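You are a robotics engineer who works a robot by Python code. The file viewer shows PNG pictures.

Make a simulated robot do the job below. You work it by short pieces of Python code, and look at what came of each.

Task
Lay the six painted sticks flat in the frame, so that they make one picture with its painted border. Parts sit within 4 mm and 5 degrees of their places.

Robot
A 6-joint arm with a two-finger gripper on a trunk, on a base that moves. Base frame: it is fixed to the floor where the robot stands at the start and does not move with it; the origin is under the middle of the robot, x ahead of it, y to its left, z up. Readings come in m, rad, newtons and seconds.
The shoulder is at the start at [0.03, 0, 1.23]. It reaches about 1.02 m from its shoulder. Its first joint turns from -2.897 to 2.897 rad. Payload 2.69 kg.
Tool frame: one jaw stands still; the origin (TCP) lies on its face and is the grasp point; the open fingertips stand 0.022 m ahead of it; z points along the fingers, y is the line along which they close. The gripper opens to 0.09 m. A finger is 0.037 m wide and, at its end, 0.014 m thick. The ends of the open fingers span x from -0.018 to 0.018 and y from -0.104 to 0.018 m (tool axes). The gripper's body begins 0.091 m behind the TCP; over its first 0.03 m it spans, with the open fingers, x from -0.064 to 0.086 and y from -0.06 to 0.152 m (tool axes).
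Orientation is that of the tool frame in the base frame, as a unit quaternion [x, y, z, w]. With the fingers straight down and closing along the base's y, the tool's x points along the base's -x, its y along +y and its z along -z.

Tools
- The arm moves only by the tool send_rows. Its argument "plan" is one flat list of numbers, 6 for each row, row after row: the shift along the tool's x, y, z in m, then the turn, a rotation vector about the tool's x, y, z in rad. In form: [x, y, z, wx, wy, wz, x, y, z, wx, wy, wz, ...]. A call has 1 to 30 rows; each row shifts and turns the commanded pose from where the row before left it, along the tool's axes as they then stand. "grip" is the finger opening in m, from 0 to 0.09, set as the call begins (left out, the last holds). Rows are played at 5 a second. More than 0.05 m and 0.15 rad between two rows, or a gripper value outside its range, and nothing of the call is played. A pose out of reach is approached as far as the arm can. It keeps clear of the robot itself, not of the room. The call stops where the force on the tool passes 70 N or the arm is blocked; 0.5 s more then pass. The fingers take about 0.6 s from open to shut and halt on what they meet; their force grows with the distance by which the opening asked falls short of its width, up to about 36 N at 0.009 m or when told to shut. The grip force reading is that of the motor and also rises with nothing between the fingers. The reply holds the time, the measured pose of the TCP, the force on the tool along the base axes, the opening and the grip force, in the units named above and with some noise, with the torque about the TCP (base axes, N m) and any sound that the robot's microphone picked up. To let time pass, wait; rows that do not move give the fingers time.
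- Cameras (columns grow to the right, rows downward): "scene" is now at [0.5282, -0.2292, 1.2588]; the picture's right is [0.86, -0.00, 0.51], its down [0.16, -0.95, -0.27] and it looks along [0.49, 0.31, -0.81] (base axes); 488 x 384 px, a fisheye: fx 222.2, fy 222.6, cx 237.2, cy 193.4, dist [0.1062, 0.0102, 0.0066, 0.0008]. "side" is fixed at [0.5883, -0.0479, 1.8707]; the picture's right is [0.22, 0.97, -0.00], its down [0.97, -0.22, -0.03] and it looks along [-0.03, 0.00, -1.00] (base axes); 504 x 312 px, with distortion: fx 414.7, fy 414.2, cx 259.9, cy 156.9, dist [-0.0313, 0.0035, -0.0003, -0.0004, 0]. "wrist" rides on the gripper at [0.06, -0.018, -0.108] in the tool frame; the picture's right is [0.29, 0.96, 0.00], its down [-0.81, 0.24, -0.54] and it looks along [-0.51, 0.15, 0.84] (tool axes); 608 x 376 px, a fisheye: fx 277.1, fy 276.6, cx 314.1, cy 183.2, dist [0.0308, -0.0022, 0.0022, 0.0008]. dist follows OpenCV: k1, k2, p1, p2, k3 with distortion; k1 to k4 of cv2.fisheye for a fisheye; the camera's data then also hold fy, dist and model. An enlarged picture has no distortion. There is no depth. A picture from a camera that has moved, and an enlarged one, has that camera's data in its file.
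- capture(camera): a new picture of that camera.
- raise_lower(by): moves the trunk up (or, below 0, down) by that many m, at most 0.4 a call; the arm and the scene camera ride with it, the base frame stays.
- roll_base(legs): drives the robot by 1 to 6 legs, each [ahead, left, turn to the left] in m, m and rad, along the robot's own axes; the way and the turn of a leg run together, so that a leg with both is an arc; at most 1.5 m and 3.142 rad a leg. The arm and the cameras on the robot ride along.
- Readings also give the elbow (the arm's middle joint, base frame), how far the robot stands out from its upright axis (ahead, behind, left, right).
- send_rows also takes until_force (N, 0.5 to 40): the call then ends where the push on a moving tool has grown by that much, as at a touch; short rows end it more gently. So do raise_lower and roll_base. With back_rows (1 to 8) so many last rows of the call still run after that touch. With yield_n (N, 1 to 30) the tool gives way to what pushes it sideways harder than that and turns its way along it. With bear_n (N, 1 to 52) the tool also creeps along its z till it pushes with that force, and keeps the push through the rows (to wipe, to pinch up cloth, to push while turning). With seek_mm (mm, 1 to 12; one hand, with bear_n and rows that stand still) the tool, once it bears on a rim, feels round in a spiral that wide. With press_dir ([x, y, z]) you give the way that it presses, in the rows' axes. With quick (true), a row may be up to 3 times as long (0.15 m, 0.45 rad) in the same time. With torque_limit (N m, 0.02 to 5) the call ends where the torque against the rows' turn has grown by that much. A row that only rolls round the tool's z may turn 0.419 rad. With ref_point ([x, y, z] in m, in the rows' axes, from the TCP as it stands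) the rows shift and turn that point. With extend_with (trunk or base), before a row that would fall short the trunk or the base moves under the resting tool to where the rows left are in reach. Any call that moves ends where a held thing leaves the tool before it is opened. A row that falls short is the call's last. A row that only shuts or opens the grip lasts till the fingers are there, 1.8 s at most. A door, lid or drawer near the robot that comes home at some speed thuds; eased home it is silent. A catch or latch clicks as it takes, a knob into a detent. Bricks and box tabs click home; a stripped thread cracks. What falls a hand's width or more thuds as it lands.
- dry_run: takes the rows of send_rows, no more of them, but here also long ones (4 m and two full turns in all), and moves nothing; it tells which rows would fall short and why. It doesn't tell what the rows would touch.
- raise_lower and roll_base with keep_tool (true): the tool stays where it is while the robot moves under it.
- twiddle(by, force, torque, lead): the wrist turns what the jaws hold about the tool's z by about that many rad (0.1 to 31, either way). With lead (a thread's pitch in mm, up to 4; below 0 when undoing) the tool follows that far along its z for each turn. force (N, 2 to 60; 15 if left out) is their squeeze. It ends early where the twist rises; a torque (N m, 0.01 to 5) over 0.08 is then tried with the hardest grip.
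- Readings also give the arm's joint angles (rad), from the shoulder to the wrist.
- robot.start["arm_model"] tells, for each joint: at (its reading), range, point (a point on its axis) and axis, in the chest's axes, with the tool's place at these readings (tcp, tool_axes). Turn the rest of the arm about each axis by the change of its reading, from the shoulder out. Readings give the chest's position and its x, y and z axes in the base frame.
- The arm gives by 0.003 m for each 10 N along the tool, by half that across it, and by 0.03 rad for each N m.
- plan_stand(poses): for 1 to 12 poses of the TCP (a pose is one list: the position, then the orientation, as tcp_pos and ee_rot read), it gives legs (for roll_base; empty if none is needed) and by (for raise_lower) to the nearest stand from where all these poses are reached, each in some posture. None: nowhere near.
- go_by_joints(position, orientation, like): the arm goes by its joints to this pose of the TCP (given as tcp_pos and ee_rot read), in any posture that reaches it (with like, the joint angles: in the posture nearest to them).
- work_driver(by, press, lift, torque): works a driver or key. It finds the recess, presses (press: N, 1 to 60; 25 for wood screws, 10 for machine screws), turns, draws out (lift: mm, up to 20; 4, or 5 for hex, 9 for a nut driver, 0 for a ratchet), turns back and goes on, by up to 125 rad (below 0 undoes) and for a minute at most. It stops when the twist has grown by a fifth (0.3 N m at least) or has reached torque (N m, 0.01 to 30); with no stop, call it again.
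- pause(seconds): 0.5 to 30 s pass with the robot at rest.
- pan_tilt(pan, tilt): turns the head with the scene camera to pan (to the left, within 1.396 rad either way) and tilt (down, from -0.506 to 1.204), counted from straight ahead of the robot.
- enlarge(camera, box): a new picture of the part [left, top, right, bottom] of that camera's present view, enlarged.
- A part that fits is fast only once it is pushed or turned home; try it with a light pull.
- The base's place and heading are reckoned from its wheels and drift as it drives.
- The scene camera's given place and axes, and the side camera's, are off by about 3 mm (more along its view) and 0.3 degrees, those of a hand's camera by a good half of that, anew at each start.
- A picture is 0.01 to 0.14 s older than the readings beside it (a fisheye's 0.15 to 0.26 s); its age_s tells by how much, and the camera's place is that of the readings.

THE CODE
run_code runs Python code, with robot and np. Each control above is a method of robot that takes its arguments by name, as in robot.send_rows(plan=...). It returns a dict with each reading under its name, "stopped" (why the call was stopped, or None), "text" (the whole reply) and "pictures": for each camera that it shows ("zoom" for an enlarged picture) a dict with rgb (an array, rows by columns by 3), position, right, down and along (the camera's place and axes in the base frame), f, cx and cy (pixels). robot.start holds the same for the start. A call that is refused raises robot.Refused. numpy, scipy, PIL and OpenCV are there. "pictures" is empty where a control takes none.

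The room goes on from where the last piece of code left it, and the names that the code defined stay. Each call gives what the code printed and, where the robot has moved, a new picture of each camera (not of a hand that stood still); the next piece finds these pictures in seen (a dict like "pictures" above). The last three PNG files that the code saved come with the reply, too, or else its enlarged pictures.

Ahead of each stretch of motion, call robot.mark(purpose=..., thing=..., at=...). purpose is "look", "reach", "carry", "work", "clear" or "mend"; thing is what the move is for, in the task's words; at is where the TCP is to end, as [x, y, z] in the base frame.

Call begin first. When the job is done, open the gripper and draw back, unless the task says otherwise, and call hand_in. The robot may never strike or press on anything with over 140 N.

Request:
begin()

```text
The code runs in /workdir/runs/start0.
clock: 0.0
tcp_pos: [0.488, -0.3707, 1.162]
ee_rot: [0.0, 1.0, 0.001, 0.0]
ft_force: [-0.4, 0.7, -0.6]
torque: [0.03, 0.01, 0.0]
finger_gap: 0.0898
finger_force: 0.0
joint angles: [0.681, 0.539, 0.0, 1.56, 0.0, 1.04, -0.681]
elbow: [0.2179, -0.1532, 1.5599]
trunk travel left (down, up): [-0.298, 0.242]
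robot x, y, heading: [-0.0008, 0.0007, -0.001]
stands out: [0.567, 0.27, 0.27, 0.478]
chest position: [0.0034, -0.0025, 1.2286]
chest axes: [[1.0, 0.0, -0.0027], [0.0, 1.0, 0.0019], [0.0027, -0.0019, 1.0]]
head pan, tilt: [-0.541, -0.318]
at 0 s; pictures: scene, wrist, side
```

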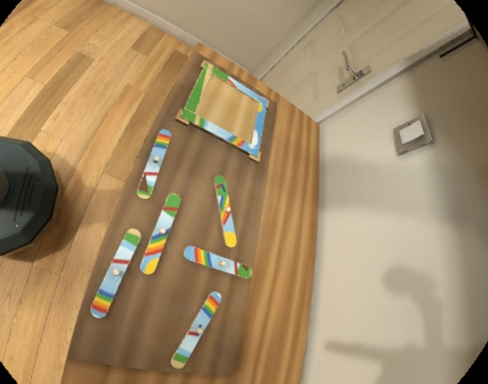

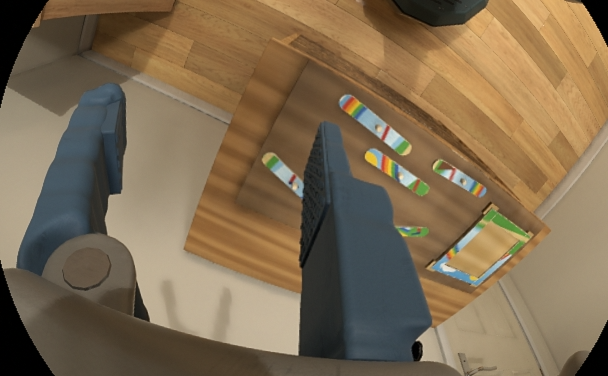

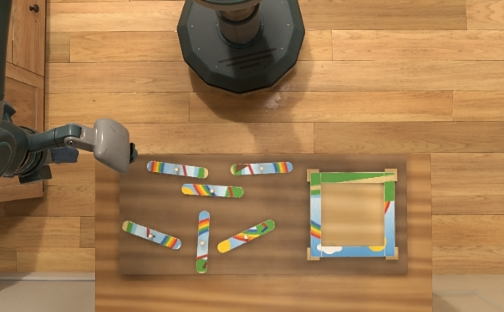

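```python
import cv2, json
from PIL import Image
def save(a,n): Image.fromarray(np.asarray(a).astype(np.uint8)).save(n)
for k,p in robot.start['pictures'].items():
    print(k,{a:(b if a!='rgb' else b.shape) for a,b in p.items()})
print(robot.start['arm_model'])
Z={}
for n,b in dict(fr=[295,155,410,270],s1=[135,145,305,215],s2=[115,200,285,285]).items():
    r=robot.enlarge(camera='side',box=b)
    p=r['pictures']['zoom'];Z[n]=p
    print(n,{a:(b if a!='rgb' else b.shape) for a,b in p.items()})
    save(p['rgb'],n+'.png')
```

```text
scene {'position': array([ 0.5282, -0.2292,  1.2588]), 'right': array([ 8.581e-01, -5.000e-04,  5.135e-01]), 'down': array([ 0.1605, -0.9496, -0.2692]), 'along': array([ 0.4878,  0.3134, -0.8148]), 'f': 222.2, 'cx': 237.2, 'cy': 193.4, 'fy': 222.6, 'dist': array([0.1062, 0.0102, 0.0066, 0.0008]), 'model': 'fisheye', 'age_s': 0.186, 'rgb': (384, 488, 3)}
wrist {'position': array([ 0.4277, -0.3891,  1.271 ]), 'right': array([-0.2875,  0.9578, -0.0017]), 'down': array([0.8084, 0.2436, 0.536 ]), 'along': array([ 0.5137,  0.1528, -0.8442]), 'f': 277.1, 'cx': 314.1, 'cy': 183.2, 'fy': 276.6, 'dist': array([ 0.0308, -0.0022,  0.0022,  0.0008]), 'model': 'fisheye', 'age_s': 0.251, 'rgb': (376, 608, 3)}
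side {'position': array([ 0.5883, -0.0479,  1.8707]), 'right': array([ 0.2229,  0.9748, -0.0044]), 'down': array([ 0.9744, -0.2229, -0.03  ]), 'along': array([-0.0302,  0.0024, -0.9995]), 'f': 414.7, 'cx': 259.9, 'cy': 156.9, 'fy': 414.2, 'dist': array([-0.0313,  0.0035, -0.0003, -0.0004,  0.    ]), 'model': 'radial', 'age_s': 0.098, 'rgb': (312, 504, 3)}
{'at': [0.6812, 0.53878, 0.0, 1.56032, 0.00035, 1.04057, -0.68138], 'range': [[-2.86234, 2.86234], [-1.46608, 2.05949], [0.0, 0.0], [0.03491, 2.56563], [-2.86234, 2.86234], [-2.00713, 2.00713], [-3.00197, 3.00197]], 'point': [[0.0272, 0.002, -0.1724], [0.0267, 0.0023, 0.0007], [0.0749, -0.0368, 0.1054], [0.2139, -0.1496, 0.3294], [0.3098, -0.2273, 0.3035], [0.4809, -0.366, 0.1759], [0.4812, -0.3662, 0.1059]], 'axis': [[0.0027, -0.0019, -1.0], [0.6298, 0.7768, 0.0002], [0.0, 0.0, 0.0], [0.6298, 0.7768, 0.0002], [0.6722, -0.5448, -0.5014], [0.6299, 0.7767, 0.0005], [0.0042, -0.0028, -1.0]], 'slides': [False, False, False, False, False, False, False], 'tcp': [0.4819, -0.3667, -0.0621], 'tool_axes': [[-1.0, 0.0, -0.0042], [0.0, 1.0, -0.0028], [0.0042, -0.0028, -1.0]]}
fr {'position': array([ 0.5883, -0.0479,  1.8707]), 'right': array([ 0.2229,  0.9748, -0.0044]), 'down': array([ 0.9744, -0.2229, -0.03  ]), 'along': array([-0.0302,  0.0024, -0.9995]), 'f': 1118.3, 'cx': 0.8, 'cy': 5.1, 'age_s': 0.098, 'rgb': (313, 504, 3)}
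s1 {'position': array([ 0.5883, -0.0479,  1.8707]), 'right': array([ 0.2229,  0.9748, -0.0044]), 'down': array([ 0.9744, -0.2229, -0.03  ]), 'along': array([-0.0302,  0.0024, -0.9995]), 'f': 1225.9, 'cx': 370.4, 'cy': 87.6, 'age_s': 0.098, 'rgb': (313, 504, 3)}
s2 {'position': array([ 0.5883, -0.0479,  1.8707]), 'right': array([ 0.2229,  0.9748, -0.0044]), 'down': array([ 0.9744, -0.2229, -0.03  ]), 'along': array([-0.0302,  0.0024, -0.9995]), 'f': 1222.4, 'cx': 429.7, 'cy': -97.6, 'age_s': 0.098, 'rgb': (313, 504, 3)}
at 0 s; pictures: fr.png, s1.png, s2.png
```

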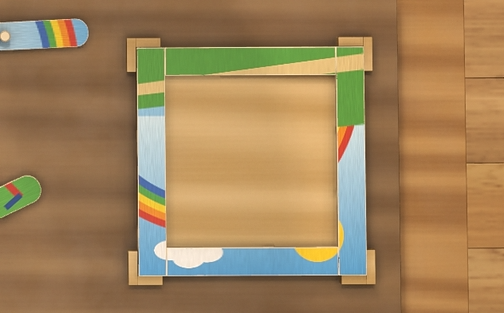

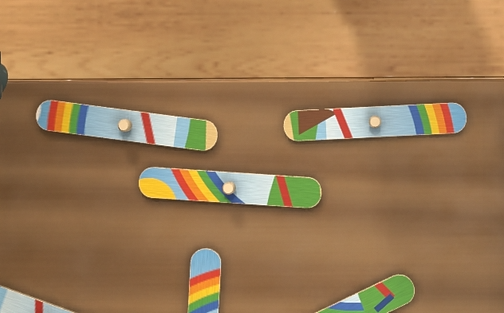

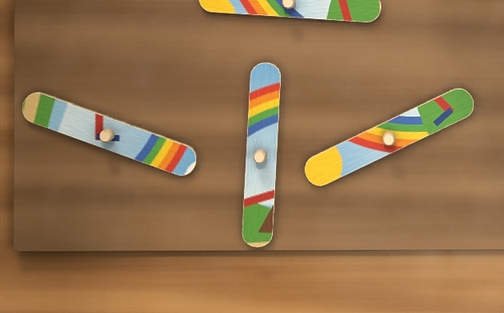

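```python
cs=dict(A=(177,170),B=(262,169),C=(212,191),D=(151,235),E=(203,242),F=(247,236))
S={}
for n,(u,v) in cs.items():
    w,h=(42,26) if n!='E' else (58,36)
    S[n]=robot.enlarge(camera='side',box=[u-w,v-h,u+w,v+h])['pictures']['zoom']
S['fr']=robot.enlarge(camera='side',box=[272,163,434,264])['pictures']['zoom']
cc=dict(A=(116,273),B=(155,163),C=(161,234),D=(197,329),E=(218,262),F=(226,211))
C={}
for n,(u,v) in cc.items():
    C[n]=robot.enlarge(camera='scene',box=[u-62,v-49,u+62,v+49])['pictures']['zoom']
C['fr']=robot.enlarge(camera='scene',box=[152,55,294,167])['pictures']['zoom']
for n in C: print(n,C[n]['rgb'].shape,C[n]['f'],C[n]['cx'],C[n]['cy'],C[n]['along'], S[n]['rgb'].shape,S[n]['f'])
def grid(ims,nc):
    h=max(i.shape[0] for i in ims);w=max(i.shape[1] for i in ims)
    nr=(len(ims)+nc-1)//nc
    o=np.zeros((nr*h,nc*w,3),np.uint8)
    for k,i in enumerate(ims):
        o[(k//nc)*h:(k//nc)*h+i.shape[0],(k%nc)*w:(k%nc)*w+i.shape[1]]=i
    return o
save(grid([S[n]['rgb'] for n in 'ABCDEF'],3),'a.png')
save(grid([C[n]['rgb'] for n in 'ABCDEF'],3),'b.png')
save(cv2.resize(grid([S['fr']['rgb'],C['fr']['rgb']],2),None,fx=1.8,fy=1.8,interpolation=cv2.INTER_CUBIC),'c.png')
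```

```text
A (488, 488, 3) 615.6 655.0 -29.0 [ 0.4878  0.3134 -0.8148] (313, 504, 3) 2477.6
B (488, 488, 3) 751.8 556.3 362.0 [ 0.4878  0.3134 -0.8148] (313, 504, 3) 2485.0
C (488, 488, 3) 756.1 536.2 85.8 [ 0.4878  0.3134 -0.8148] (313, 504, 3) 2482.5
D (488, 488, 3) 706.0 405.8 -265.0 [ 0.4878  0.3134 -0.8148] (313, 504, 3) 2463.1
E (488, 488, 3) 799.3 321.8 -24.3 [ 0.4878  0.3134 -0.8148] (313, 504, 3) 1783.4
F (488, 488, 3) 839.3 289.5 173.3 [ 0.4878  0.3134 -0.8148] (313, 504, 3) 2479.0
fr (488, 488, 3) 677.4 294.9 523.6 [ 0.4878  0.3134 -0.8148] (313, 504, 3) 1271.1
at 0 s; pictures: a.png, b.png, c.png
```

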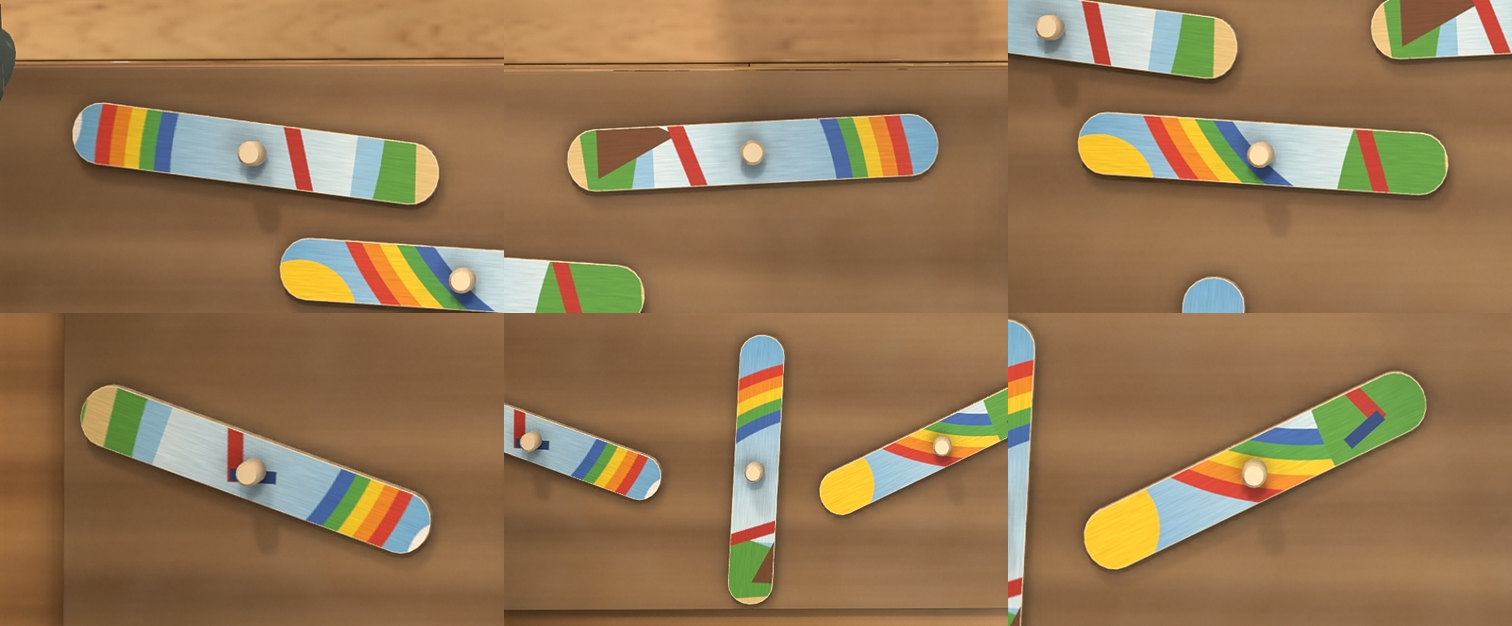

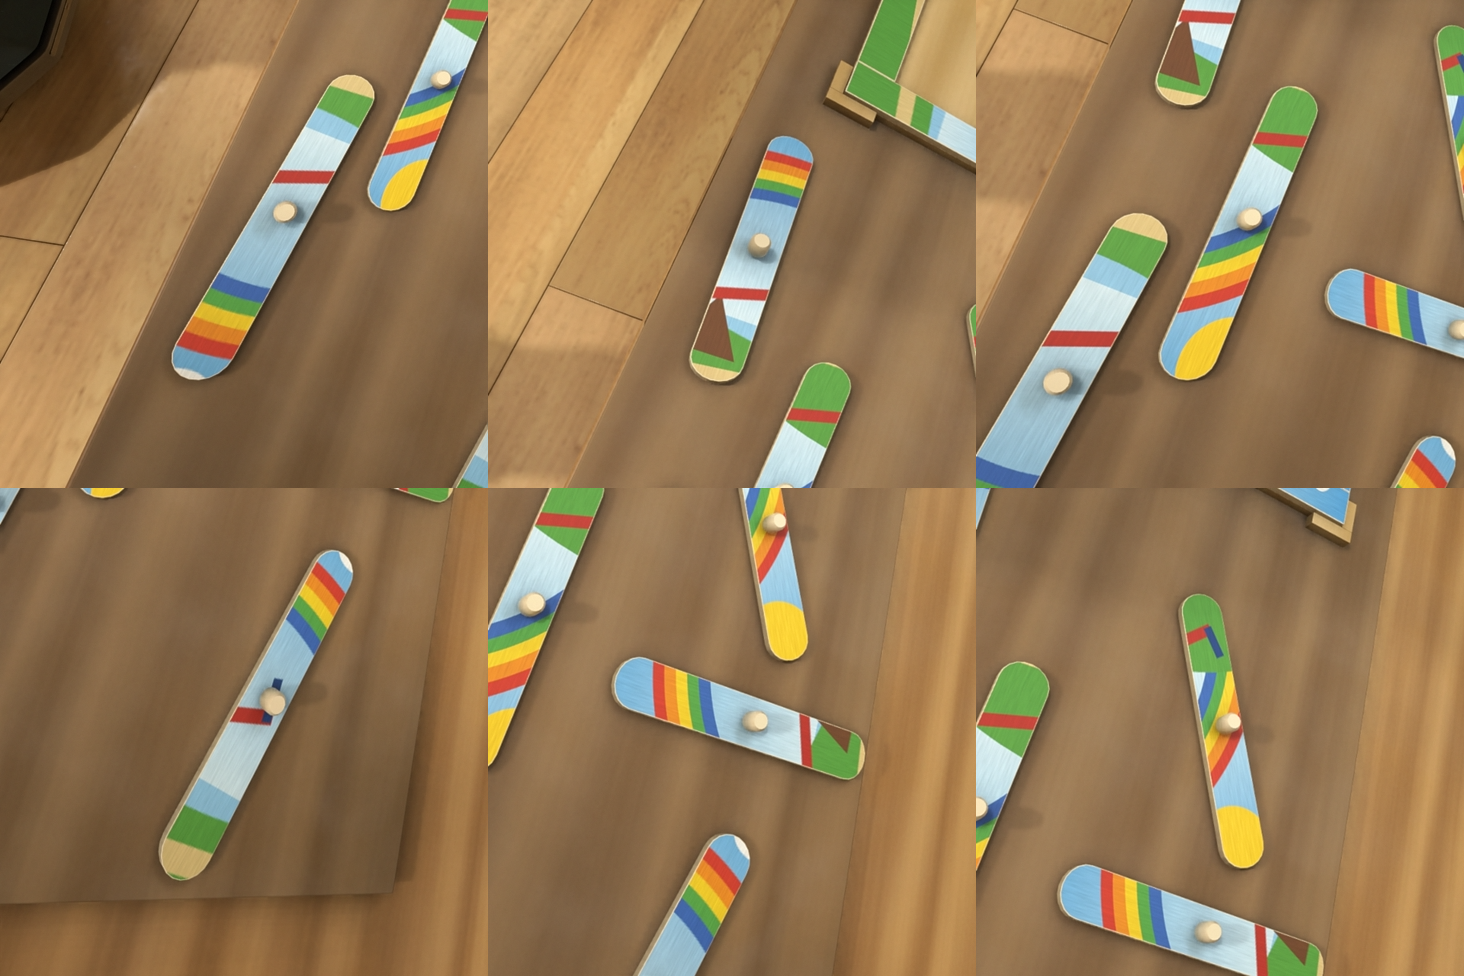

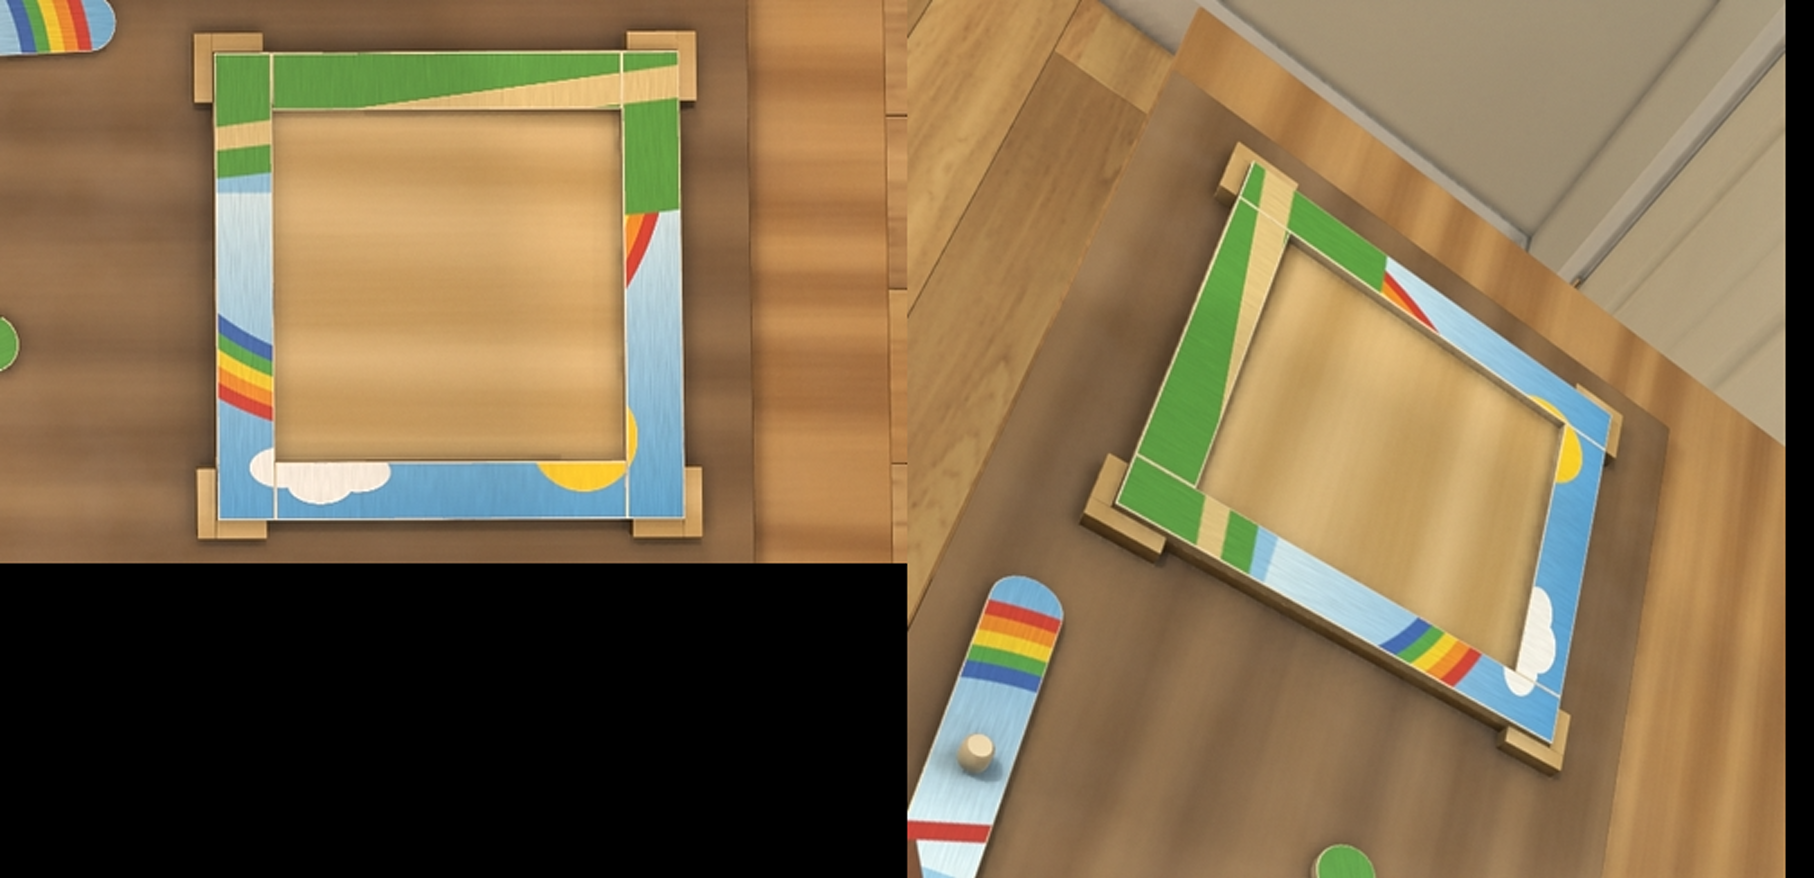

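```python
def ray(p,u,v):
    if p.get('model')=='fisheye':
        K=np.array([[p['f'],0,p['cx']],[0,p['fy'],p['cy']],[0,0,1]])
        x,y=cv2.fisheye.undistortPoints(np.array([[[u,v]]],float),K,np.array(p['dist']))[0,0]
    elif p.get('model')=='radial':
        K=np.array([[p['f'],0,p['cx']],[0,p['fy'],p['cy']],[0,0,1]])
        x,y=cv2.undistortPoints(np.array([[[u,v]]],float),K,np.array(p['dist']))[0,0]
    else:
        x,y=(u-p['cx'])/p['f'],(v-p['cy'])/p['f']
    d=x*p['right']+y*p['down']+p['along']
    return np.array(p['position']),d/np.linalg.norm(d)
def tri(*obs):
    A=np.zeros((3,3));b=np.zeros(3);rs=[ray(*o) for o in obs]
    for o,d in rs:
        M=np.eye(3)-np.outer(d,d);A+=M;b+=M@o
    X=np.linalg.solve(A,b)
    return X,[np.linalg.norm(np.cross(X-o,d)) for o,d in rs]
def onz(p,u,v,z):
    o,d=ray(p,u,v);return o+d*(z-o[2])/d[2]
def proj(p,X):
    X=np.asarray(X,float);d=X-p['position']
    x=d@p['right'];y=d@p['down'];z=d@p['along']
    if p.get('model')=='fisheye':
        r=np.hypot(x,y);th=np.arctan2(r,z);k=p['dist']
        td=th*(1+k[0]*th**2+k[1]*th**4+k[2]*th**6+k[3]*th**8)
        return np.stack([p['cx']+p['f']*td*x/r,p['cy']+p['fy']*td*y/r],-1)
    return np.stack([p['cx']+p['f']*x/z,p['cy']+p['f']*y/z],-1)
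np.set_printoptions(precision=4,suppress=True,linewidth=160)
ks=dict(A=(251,153),B=(752.5-504,152.5),C=(1260-1008,154),D=(249,472-313),E=(753-504,471.5-313),F=(1254-1008,474.5-313))
kc=dict(A=(284,212),B=(762-488,242),C=(1250-976,217),D=(275,703-488),E=(758-488,720.5-488),F=(1233-976,721-488))
for n in ks: print(n,*tri((S[n],*ks[n]),(C[n],*kc[n])))
fs=[(272,110),(623,108),(627,461),(275,462)]
fc=[(1197,486),(1289,236),(1565,425),(1516,670)]
for a,b in zip(fs,fc):
    print(*tri((S['fr'],(a[0]+.5)/1.8-.5,(a[1]+.5)/1.8-.5),(C['fr'],(b[0]+.5)/1.8-.5-504,(b[1]+.5)/1.8-.5))))
print('B tri',*tri((S['B'],599-504,179),(C['B'],734-488,362)))
print('E tri',*tri((S['E'],752-504,582-313),(C['E'],847-488,753-488)))
print('F',*tri((S['F'],1351-1008,448-313),(C['F'],1224-976,656-488)))
```

```text
Traceback (most recent call last):
  File "code3", line 36
    print(*tri((S['fr'],(a[0]+.5)/1.8-.5,(a[1]+.5)/1.8-.5),(C['fr'],(b[0]+.5)/1.8-.5-504,(b[1]+.5)/1.8-.5))))
                                                                                                            ^
SyntaxError: unmatched ')'
at 0 s; pictures: none, as the robot has not moved
```

```python
def ray(p,u,v):
    if p.get('model')=='fisheye':
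        K=np.array([[p['f'],0,p['cx']],[0,p['fy'],p['cy']],[0,0,1]])
        x,y=cv2.fisheye.undistortPoints(np.array([[[u,v]]],float),K,np.array(p['dist']))[0,0]
    elif p.get('model')=='radial':
        K=np.array([[p['f'],0,p['cx']],[0,p['fy'],p['cy']],[0,0,1]])
        x,y=cv2.undistortPoints(np.array([[[u,v]]],float),K,np.array(p['dist']))[0,0]
    else:
        x,y=(u-p['cx'])/p['f'],(v-p['cy'])/p['f']
    d=x*p['right']+y*p['down']+p['along']
    return np.array(p['position']),d/np.linalg.norm(d)
def tri(*obs):
    A=np.zeros((3,3));b=np.zeros(3);rs=[ray(*o) for o in obs]
    for o,d in rs:
        M=np.eye(3)-np.outer(d,d);A+=M;b+=M@o
    X=np.linalg.solve(A,b)
    return X,np.array([np.linalg.norm(np.cross(X-o,d)) for o,d in rs])
def onz(p,u,v,z):
    o,d=ray(p,u,v);return o+d*(z-o[2])/d[2]
def proj(p,X):
    X=np.asarray(X,float);d=X-p['position']
    x=d@p['right'];y=d@p['down'];z=d@p['along']
    if p.get('model')=='fisheye':
        r=np.hypot(x,y);th=np.arctan2(r,z);k=p['dist']
        td=th*(1+k[0]*th**2+k[1]*th**4+k[2]*th**6+k[3]*th**8)
        return np.stack([p['cx']+p['f']*td*x/r,p['cy']+p['fy']*td*y/r],-1)
    return np.stack([p['cx']+p['f']*x/z,p['cy']+p['f']*y/z],-1)
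np.set_printoptions(precision=4,suppress=True,linewidth=160)
ks=dict(A=(251,153),B=(752.5-504,152.5),C=(1260-1008,154),D=(249,472-313),E=(753-504,471.5-313),F=(1254-1008,474.5-313))
kc=dict(A=(284,212),B=(762-488,242),C=(1250-976,217),D=(275,703-488),E=(758-488,720.5-488),F=(1233-976,721-488))
for n in ks: print(n,*tri((S[n],*ks[n]),(C[n],*kc[n])))
fs=(np.array([(272,110),(623,108),(627,461),(275,462)])+.5)/1.8-.5
fc=(np.array([(1197,486),(1289,236),(1565,425),(1516,670)])+.5)/1.8-.5-[504,0]
for a,b in zip(fs,fc):
    print(*tri((S['fr'],*a),(C['fr'],*b)))
print('B tri',*tri((S['B'],599-504,179),(C['B'],734-488,362)))
print('E tri',*tri((S['E'],752-504,582-313),(C['E'],847-488,753-488)))
print('F',*tri((S['F'],1351-1008,448-313),(C['F'],1224-976,656-488)))
```

```text
A [ 0.5408 -0.2488  0.8623] [0.002 0.002]
B [ 0.5845 -0.0476  0.8813] [0.0016 0.0016]
C [ 0.6104 -0.1749  0.8735] [0.0016 0.0016]
D [ 0.6845 -0.3467  0.8685] [0.001 0.001]
E [ 0.728  -0.2261  0.8731] [0.0004 0.0004]
F [ 0.7369 -0.1199  0.8775] [0.0008 0.0008]
[0.65   0.0828 0.878 ] [0.0015 0.0015]
[0.6839 0.2321 0.8732] [0.001 0.001]
[0.8332 0.199  0.8718] [0.0009 0.0009]
[0.799  0.0502 0.8743] [0.0012 0.0012]
B tri [ 0.5809 -0.1102  0.8673] [0.0018 0.0018]
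E tri [ 0.79   -0.2426  0.8618] [0.0001 0.0001]
F [ 0.7368 -0.0803  0.8665] [0.0008 0.0008]
at 0 s; pictures: none, as the robot has not moved
```

```python
W={}
cw=dict(A=(375,125),B=(460,178),C=(397,172),D=(283,175),fr=(480,245))
for n,(u,v) in cw.items():
    w,h=(62,40) if n!='fr' else (78,50)
    W[n]=robot.enlarge(camera='wrist',box=[u-w,v-h,u+w,v+h])['pictures']['zoom']
    print(n,W[n]['rgb'].shape,W[n]['f'],W[n]['position'],W[n]['along'])
save(grid([W[n]['rgb'] for n in W],3),'a.png')
def ortho(p,c,ang,z,L,Wd,res=0.00025):
    # image x along direction ang, image y to the right of it (view from above)
    nx,ny=int(round(L/res))+1,int(round(Wd/res))+1
    a=(np.arange(nx)-(nx-1)/2)*res;b=-(np.arange(ny)-(ny-1)/2)*res
    a,b=np.meshgrid(a,b);ca,sa=np.cos(ang),np.sin(ang)
    X=np.stack([c[0]+a*ca-b*sa,c[1]+a*sa+b*ca,np.full_like(a,z)],-1)
    uv=proj(p,X).astype(np.float32)
    return cv2.remap(p['rgb'],uv[...,0],uv[...,1],cv2.INTER_CUBIC)
ends=dict(A=((73,130),(439,177)),B=((938-504,144),(568-504,162)),C=((1079-1008,141),(1448-1008,166)),D=((429,533-313),(83,405-313)),E=((764-504,335-313),(749-504,604-313)),F=((1087-1008,551-313),(1423-1008,389-313)))
z0=0.865
P0={}
for n,(a,b) in ends.items():
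    a=onz(S[n],*a,z0);b=onz(S[n],*b,z0)
    P0[n]=np.array([*(a+b)[:2]/2,np.arctan2(*(a-b)[1::-1])]);print(n,P0[n],np.degrees(P0[n][2]),np.linalg.norm(a-b))
save(grid([ortho(S[n],P0[n],P0[n][2],z0,0.17,0.0255) for n in 'FCEBAD'],1),'b.png')
```

```text
A (608, 608, 3) 1224.3 [ 0.4277 -0.3891  1.271 ] [ 0.5137  0.1528 -0.8442]
B (608, 608, 3) 1000.9 [ 0.4277 -0.3891  1.271 ] [ 0.5137  0.1528 -0.8442]
C (608, 608, 3) 1211.0 [ 0.4277 -0.3891  1.271 ] [ 0.5137  0.1528 -0.8442]
D (608, 608, 3) 1309.4 [ 0.4277 -0.3891  1.271 ] [ 0.5137  0.1528 -0.8442]
fr (608, 608, 3) 658.6 [ 0.4277 -0.3891  1.271 ] [ 0.5137  0.1528 -0.8442]
A [ 0.5434 -0.2473 -1.923 ] -110.18238621524294 0.15009201260468652
B [ 0.5862 -0.0479  1.3946] 79.90377096808206 0.1498605952386926
C [ 0.6121 -0.1756 -1.8628] -106.73261177468612 0.1497180472602001
D [ 0.6842 -0.3437  0.9953] 57.02513916629978 0.15043404791248652
E [ 0.7285 -0.2257  2.8649] 164.14676586107007 0.15027721095085833
F [ 0.7376 -0.1205 -1.3477] -77.21583097626979 0.15040598861695947
at 0 s; pictures: a.png, b.png
```

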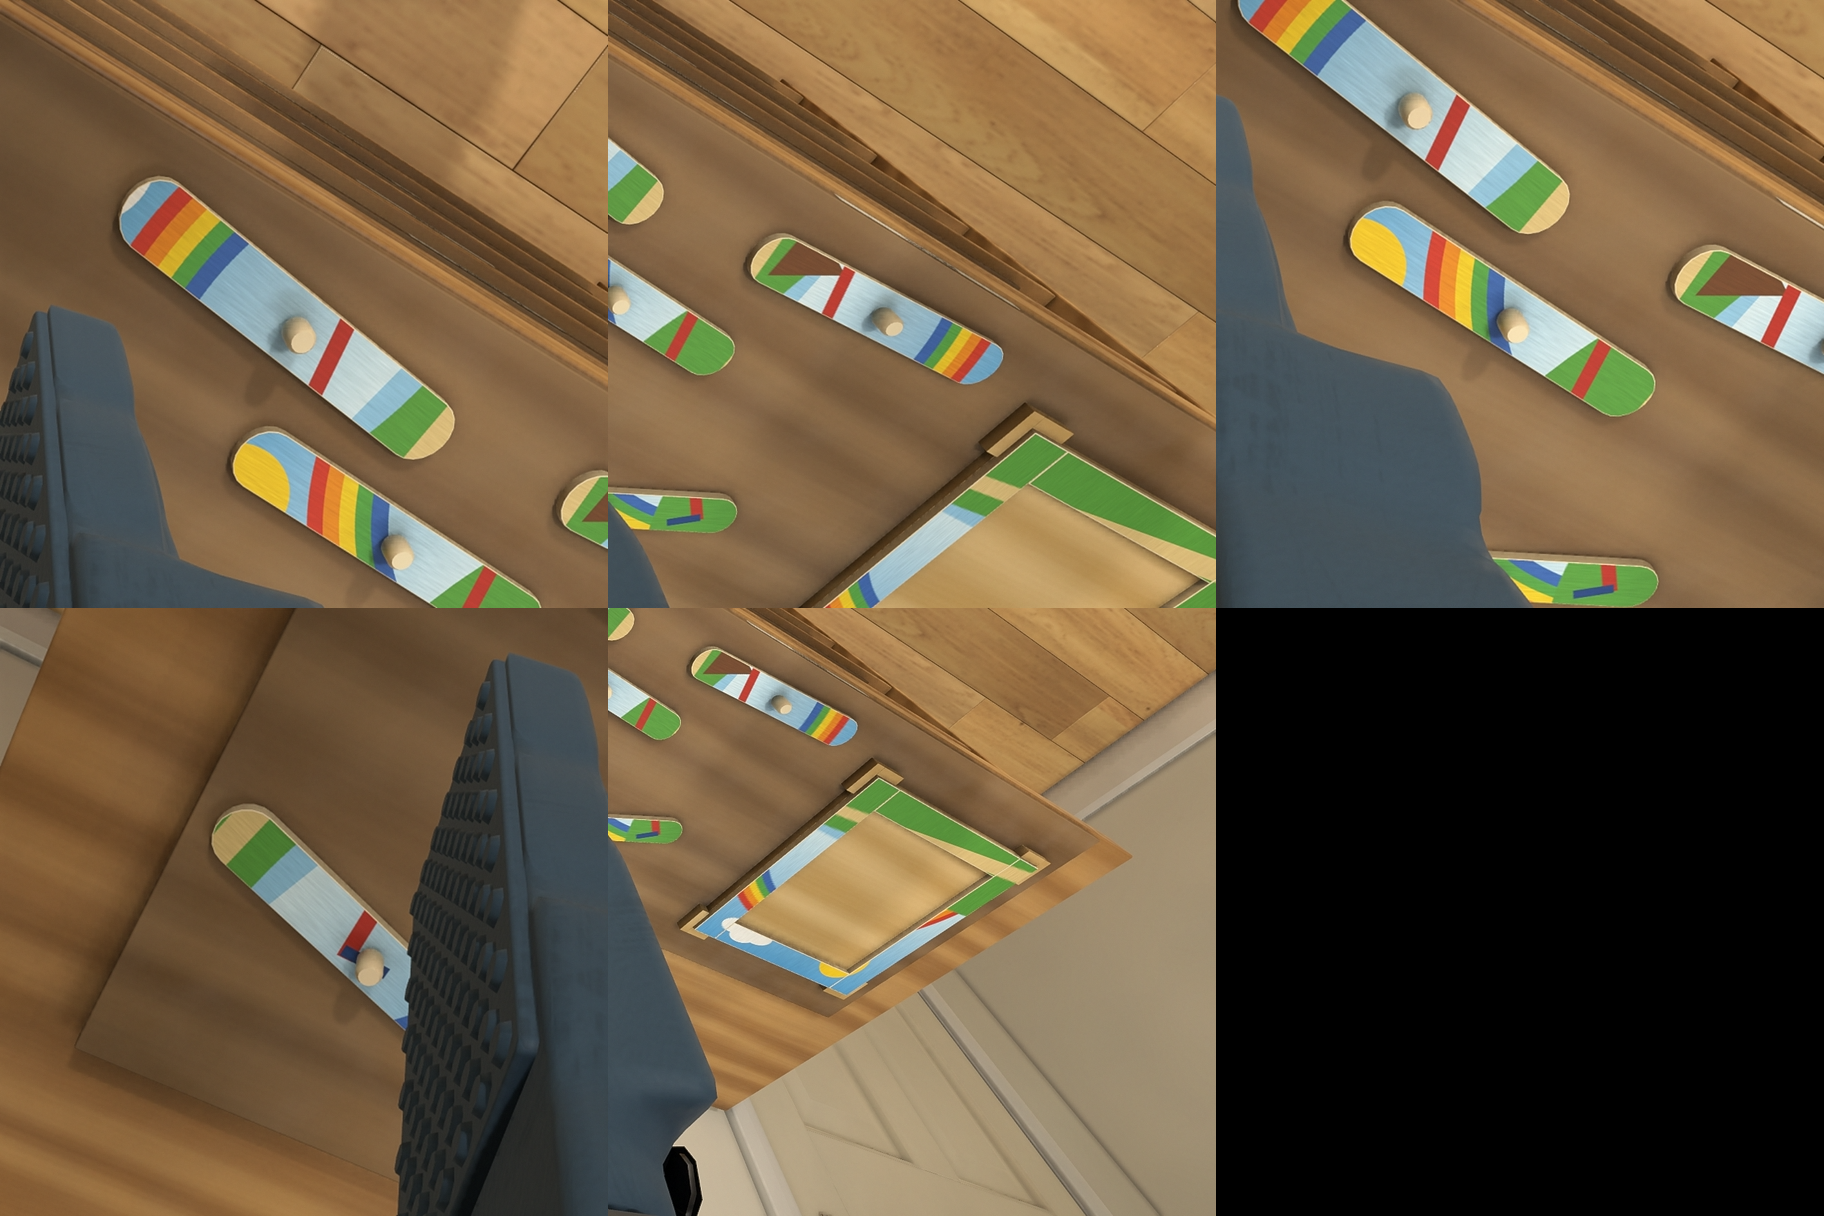

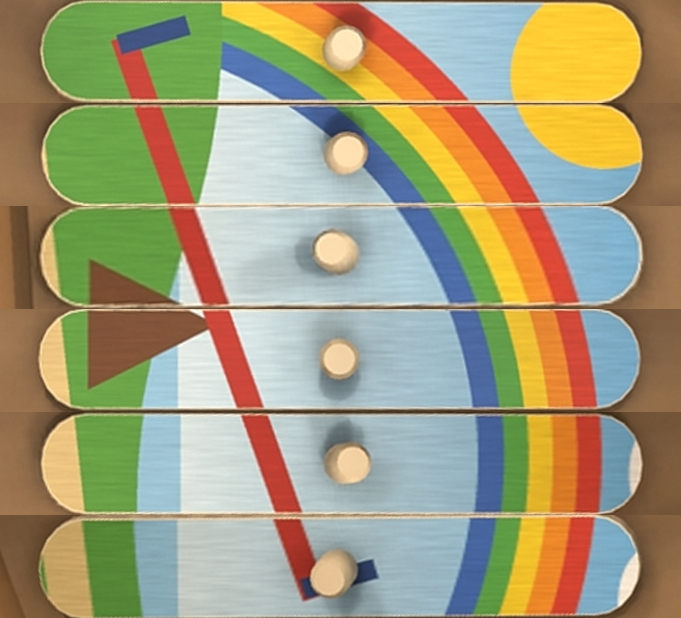

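```python
from scipy.optimize import least_squares
from scipy.spatial.transform import Rotation as Rot
from scipy import ndimage as ndi
FS=[robot.enlarge(camera='side',box=[u-42,v-26,u+42,v+26])['pictures']['zoom'] for u in (337,368) for v in (188,214,240)]
zf0=0.872
cr=np.array([onz(S['fr'],*a,zf0) for a in fs]);print(cr)
fc0=cr.mean(0);d=cr[2]+cr[3]-cr[0]-cr[1];fa0=np.arctan2(d[1],d[0]);print(fc0,np.degrees(fa0))
def mosaic(ps,c,ang,z,L,Wd,res=0.00025):
    acc=0;w=0
    for p in ps:
        q=dict(p);q['rgb']=np.pad(np.ones((p['rgb'].shape[0]-6,p['rgb'].shape[1]-6),np.float32),3)
        m=(ortho(q,c,ang,z,L,Wd,res)>0.99)[...,None]
        acc=acc+ortho(p,c,ang,z,L,Wd,res).astype(float)*m;w=w+m
    return (acc/np.maximum(w,1)).astype(np.uint8)
TF=mosaic(FS,fc0,fa0,zf0,0.23,0.23)
save(TF,'a.png')
# rim lines: bright thin lines
def ridge(im,axis,lo,hi,ranges):
    g=im.astype(float)[...,0]
    if axis==1:g=g.T
    out=[]
    for a,b in ranges:
        pr=g[lo:hi,a:b].mean(1);r=-ndi.gaussian_filter1d(pr,1.2,order=2);k=np.argmax(r[2:-2])+2
        out.append(lo+k+0.5*(r[k-1]-r[k+1])/(r[k-1]-2*r[k]+r[k+1]))
    return (np.array(out)-(g.shape[0]-1)/2)*.25
rg=[(180,260),(300,380),(420,500),(540,620),(660,740)]
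for ax in (0,1):
    for lo,hi in ((40,70),(140,170),(750,780),(850,880)):print(ax,ridge(TF,ax,lo,hi,rg))
```

```text
[[0.6518 0.0831 0.872 ]
 [0.6849 0.2321 0.872 ]
 [0.8339 0.1985 0.872 ]
 [0.8005 0.0497 0.872 ]]
[0.7428 0.1409 0.872 ] -12.692197282818976
0 [-100.5861 -100.4981 -100.4644 -100.5602 -100.7002]
0 [-76.2291 -76.204  -76.264  -76.2964 -76.3796]
0 [76.7955 76.8986 76.8229 76.6487 76.6787]
0 [101.0878 101.0275 100.976  100.9711 100.9942]
1 [-101.0881 -101.0195 -100.9885 -100.9047 -100.9027]
1 [-76.7143 -76.6398 -76.6455 -76.5902 -76.4531]
1 [76.2803 76.3082 76.2977 76.487  76.4819]
1 [100.5972 100.5794 100.647  100.7284 100.7104]
at 0 s; pictures: a.png
```

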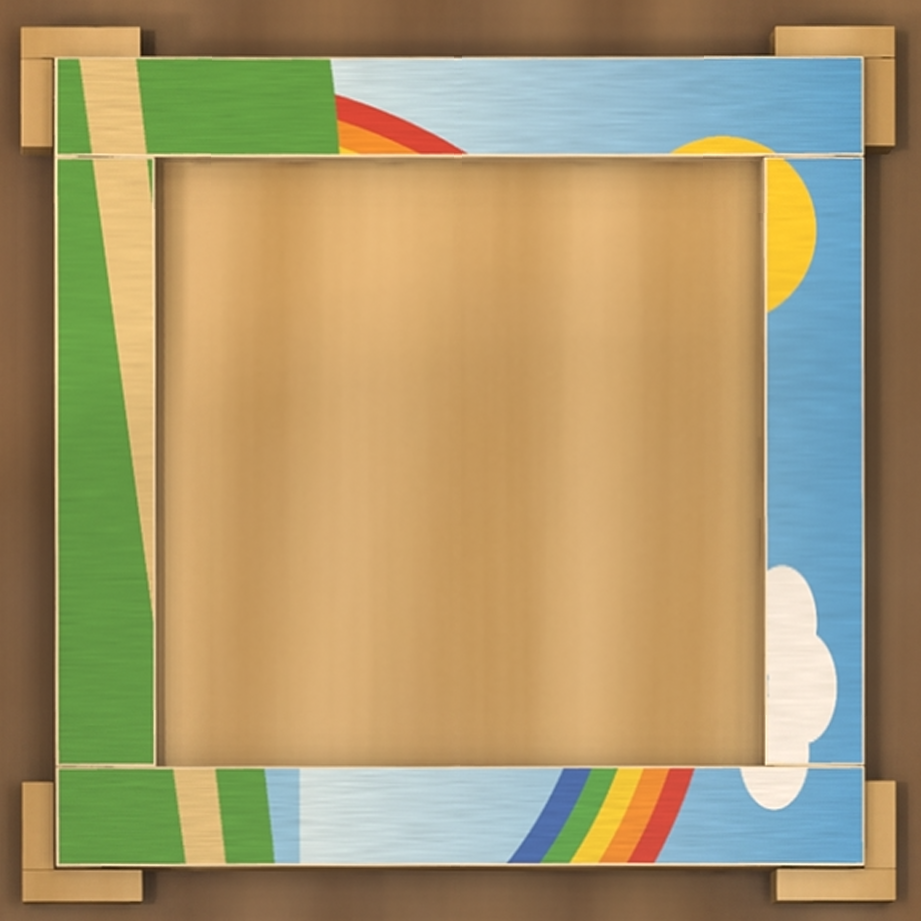

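```python
def R2(a): return np.array([[np.cos(a),-np.sin(a)],[np.sin(a),np.cos(a)]])
P0['fr']=np.array([*(fc0[:2]+R2(fa0)@[-0.00014,-0.00024]),fa0])
T={'fr':mosaic(FS,P0['fr'],fa0,zf0,0.23,0.23)}
def capsule_pts(L,Wd):
    r=Wd/2;h=L/2-r;pts=[];ns=[]
    for x in np.linspace(-h,h,40):
        if abs(x)<0.012: continue
        for s in(1,-1):pts.append([x,s*r]);ns.append([0,s])
    for t in np.linspace(-1.4,1.4,20):
        for s in(1,-1):n=[s*np.cos(t),np.sin(t)];pts.append([s*h+r*n[0],r*n[1]]);ns.append(n)
    return np.array(pts),np.array(ns)
def sdf(q,L,Wd):
    r=Wd/2;h=L/2-r;return np.hypot(np.maximum(abs(q[...,0])-h,0),q[...,1])-r
for n in 'ABCDEF':
    for it in range(2):
        im=ortho(S[n],P0[n],P0[n][2],z0,0.17,0.04);g=im[...,0].astype(float)
        pts,ns=capsule_pts(0.1497,0.0243);t=np.arange(-14,15)*0.0001;E=[]
        for p,nn in zip(pts,ns):
            q=p+t[:,None]*nn
            pr=ndi.map_coordinates(g,[80-q[:,1]/.00025,340+q[:,0]/.00025],order=1)
            r=-ndi.gaussian_filter1d(pr,2.5,order=2,mode='nearest');k=np.argmax(r)
            if pr[k]-pr[0]>30:E.append(q[k])
        E=np.array(E)
        s=least_squares(lambda x:np.r_[sdf((E-x[:2])@R2(x[2]),x[3],x[4])*1e3,(x[3]-.1497)*3e3],[0,0,0,.1497,.0243],loss='soft_l1',f_scale=.1)
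        P0[n]=P0[n]+[*(R2(P0[n][2])@s.x[:2]),s.x[2]]
        if it==0:print(n,len(E),s.x*1e3,np.std(s.fun))
    T[n]=ortho(S[n],P0[n],P0[n][2],z0,0.17,0.04)
save(cv2.resize(grid([T[n] for n in 'FCEBAD'],2),None,fx=1.3,fy=1.3),'a.png')
def tgrid(n):
    h,w=T[n].shape[:2];a,b=np.meshgrid((np.arange(w)-(w-1)/2)*.00025,-(np.arange(h)-(h-1)/2)*.00025);return np.stack([a,b],-1)
TM={}
for n in T:
    q=tgrid(n)
    if n=='fr': m=abs(q).max(-1);TM[n]=(m>0.0760)&(m<0.1013)
    else: TM[n]=(sdf(q,.1497,.0243)<0.0003)&(abs(q[...,0])>0.016)
def match(p,n,pose,z,occ=None,sig=(8,3,1.2),full=True,msk=None,verbose=False):
    """align template n in picture p; returns template pts and their pixels"""
    q=tgrid(n);Hm=np.zeros(8);sc=0.075
    def warp(q,Hm):
        u=q/sc;den=1+Hm[6]*u[...,0]+Hm[7]*u[...,1]
        w=np.stack([u[...,0]*(1+Hm[2])+Hm[3]*u[...,1]+Hm[0],Hm[4]*u[...,0]+(1+Hm[5])*u[...,1]+Hm[1]],-1)/den[...,None]*sc
        w=w@R2(pose[2]).T+pose[:2]
        return proj(p,np.concatenate([w,np.full(w.shape[:-1]+(1,),z)],-1))
    src=p['rgb'].astype(np.float32);ok=np.pad(np.ones((src.shape[0]-4,src.shape[1]-4),np.float32),2)
    if occ is not None: ok=ok*(~occ)
    ok=ok.astype(np.float32)
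    for s in sig:
        Tb=cv2.GaussianBlur(T[n].astype(np.float32),(0,0),s)
        for it in range(8):
            uv=warp(q,Hm).astype(np.float32)
            I=cv2.GaussianBlur(cv2.remap(src,uv[...,0],uv[...,1],cv2.INTER_LINEAR),(0,0),s)
            v=cv2.GaussianBlur(cv2.remap(ok,uv[...,0],uv[...,1],cv2.INTER_LINEAR),(0,0),s)>0.97
            m=(TM[n] if s<5 else cv2.dilate(TM[n].astype(np.uint8),np.ones((17,17)))>0)&v
            if msk is not None:m=m&msk(q)
            st=max(1,int(s/1.5));sub=np.zeros_like(m);sub[::st,::st]=True;m=m&sub
            if n=='fr' and st==1: m[::2,::2]=False;m[1::2,1::2]=False
            if m.sum()*st*st<3000:return None
            gy,gx=np.gradient(I,axis=(0,1));gx=gx[m]*sc/.00025;gy=-gy[m]*sc/.00025;u=q[m]/sc
            Tm=Tb[m];Im=I[m];w=np.ones(len(u))
            Bs=np.c_[Tm,np.ones(len(u)),Tm*u[:,:1],Tm*u[:,1:],Tm*u[:,:1]**2]
            for k in range(2):
                G=np.linalg.lstsq((Bs*w[:,None]).T@Bs,(Bs*w[:,None]).T@Im,rcond=None)[0];r=Im-Bs@G
                e=np.linalg.norm(r,axis=1);w=1/(1+(e/(4*np.median(e)))**2)
            a,b=u[:,:1],u[:,1:];dd=gx*a+gy*b
            J=np.stack([gx,gy,gx*a,gx*b,gy*a,gy*b,-dd*a,-dd*b],-1)
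            if s>=5 or not full:
                Bm=np.zeros((8,4));Bm[0,0]=Bm[1,1]=1;Bm[3,2]=-1;Bm[4,2]=1;Bm[2,3]=Bm[5,3]=1
            else:
                Bm=np.eye(8)[:,:8 if n=='fr' else 7]
            J=(J@Bm).reshape(-1,Bm.shape[1]);ww=np.repeat(w,3)
            dl=-np.linalg.solve((J*ww[:,None]).T@J,(J*ww[:,None]).T@r.ravel());Hm=Hm+Bm@dl
            if abs(dl[:2]).max()*sc<1e-5*s:break
    qm=q[m]
    if n=='fr': cand=np.array([[a,b] for a in(-.088,0,.088) for b in(-.088,0,.088) if a or b])
    else: cand=np.array([[a,b] for a in(-.06,-.03,.03,.06) for b in(-.006,.006)])
    cand=np.array([c for c in cand if np.linalg.norm(qm-c,axis=1).min()<0.005])
    if len(cand)==0:return None
    if verbose:print(n,'shift',Hm[:2]*sc*1e3,Hm[2:],'err',round(float(np.median(e)),1),len(cand))
    return cand,warp(cand,Hm),float(np.median(e))
OBS=[]
def addobs(cam,view,p,n,key,pose,z,**k):
    r=match(p,n,pose,z,verbose=True,**k)
    if r is not None: OBS.append(dict(cam=cam,view=view,p={a:b for a,b in p.items() if a!='rgb'},key=key,q=r[0],uv=r[1]))
for n in T:
    z=zf0 if n=='fr' else z0
    addobs('side',0,S[n],n,n,P0[n],z)
    addobs('scene',0,C[n],n,n,P0[n],z,sig=(14,7,3,1.2))
    if n in W: addobs('wrist',0,W[n],n,n,P0[n],z,sig=(14,7,3,1.2),msk=(lambda q:q[...,0]<0) if n=='D' else None)
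```

```text
A 54 [  0.5757  -0.1435  -1.4339 149.704   24.6837] 0.09703946552943404
B 66 [ -0.1497   0.3987   0.2102 149.7337  24.6831] 0.11453325008174357
C 57 [  0.3967  -0.1714   1.6487 149.7418  24.7574] 0.12891624705635799
D 46 [ -0.2268  -0.1253   7.1811 149.7011  24.6484] 0.09393584750048699
E 70 [  0.1985   0.4241   3.7829 149.9801  24.586 ] 0.1569047821722538
F 56 [  0.0498  -0.1409  -4.5983 149.7     24.7394] 0.086053177515561
fr shift [-0.0179 -0.1326] [ 0.001   0.     -0.0001 -0.0001 -0.      0.0003] err 2.4 8
fr shift [-1.9171  3.1228] [ 0.0056  0.0017 -0.0141  0.0042  0.0018  0.0016] err 3.9 8
fr shift [ 1.7434 -6.1961] [-0.0048 -0.0002  0.0031 -0.0129 -0.0008  0.0018] err 4.4 8
A shift [-0.0001 -0.0032] [-0.      0.0002 -0.     -0.0023 -0.      0.    ] err 0.5 8
A shift [ 1.0571 -4.1556] [ 0.0195  0.0035 -0.003   0.0116 -0.0015  0.    ] err 1.5 8
A shift [1.6865 2.2056] [-0.0026  0.0013 -0.0016 -0.0023 -0.001   0.    ] err 1.2 8
B shift [-0.0008  0.0039] [-0.      0.0003 -0.     -0.0018 -0.      0.    ] err 0.5 8
B shift [2.9884 3.4347] [ 0.0141  0.01   -0.0031  0.0088  0.0013  0.    ] err 2.7 8
B shift [-3.0531 -2.1695] [-0.0077  0.0011 -0.0009 -0.0081  0.0016  0.    ] err 2.2 8
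C shift [ 0.0021 -0.0021] [-0.      0.0006 -0.     -0.0016  0.      0.    ] err 0.5 8
C shift [-0.5429 -3.2655] [ 0.016   0.0074 -0.0023  0.0079 -0.0021  0.    ] err 1.8 8
C shift [2.0774 2.1949] [-0.0033  0.0004 -0.0009 -0.0024 -0.0012  0.    ] err 1.3 8
D shift [0.0014 0.0066] [-0.     -0.0003 -0.     -0.002   0.      0.    ] err 0.4 8
D shift [-2.6655  1.2388] [0.0165 0.0038 0.0015 0.0013 0.0023 0.    ] err 1.7 8
D shift [-1.0685 -2.9712] [ 0.002   0.0022 -0.0003  0.0004  0.0009  0.    ] err 1.0 4
E shift [ 0.0016 -0.0037] [-0.0001  0.001   0.0001 -0.0024 -0.0001  0.    ] err 0.9 8
E shift [1.7014 0.3048] [ 0.0074  0.0014 -0.0051  0.0104 -0.0025  0.    ] err 2.0 8
F shift [ 0.0001 -0.0015] [-0.0001  0.0003 -0.     -0.0013  0.0001  0.    ] err 0.4 8
F shift [-1.7112 -1.025 ] [ 0.0137  0.007  -0.0044 -0.0043 -0.0003  0.    ] err 2.5 8
at 0 s; pictures: a.png
```

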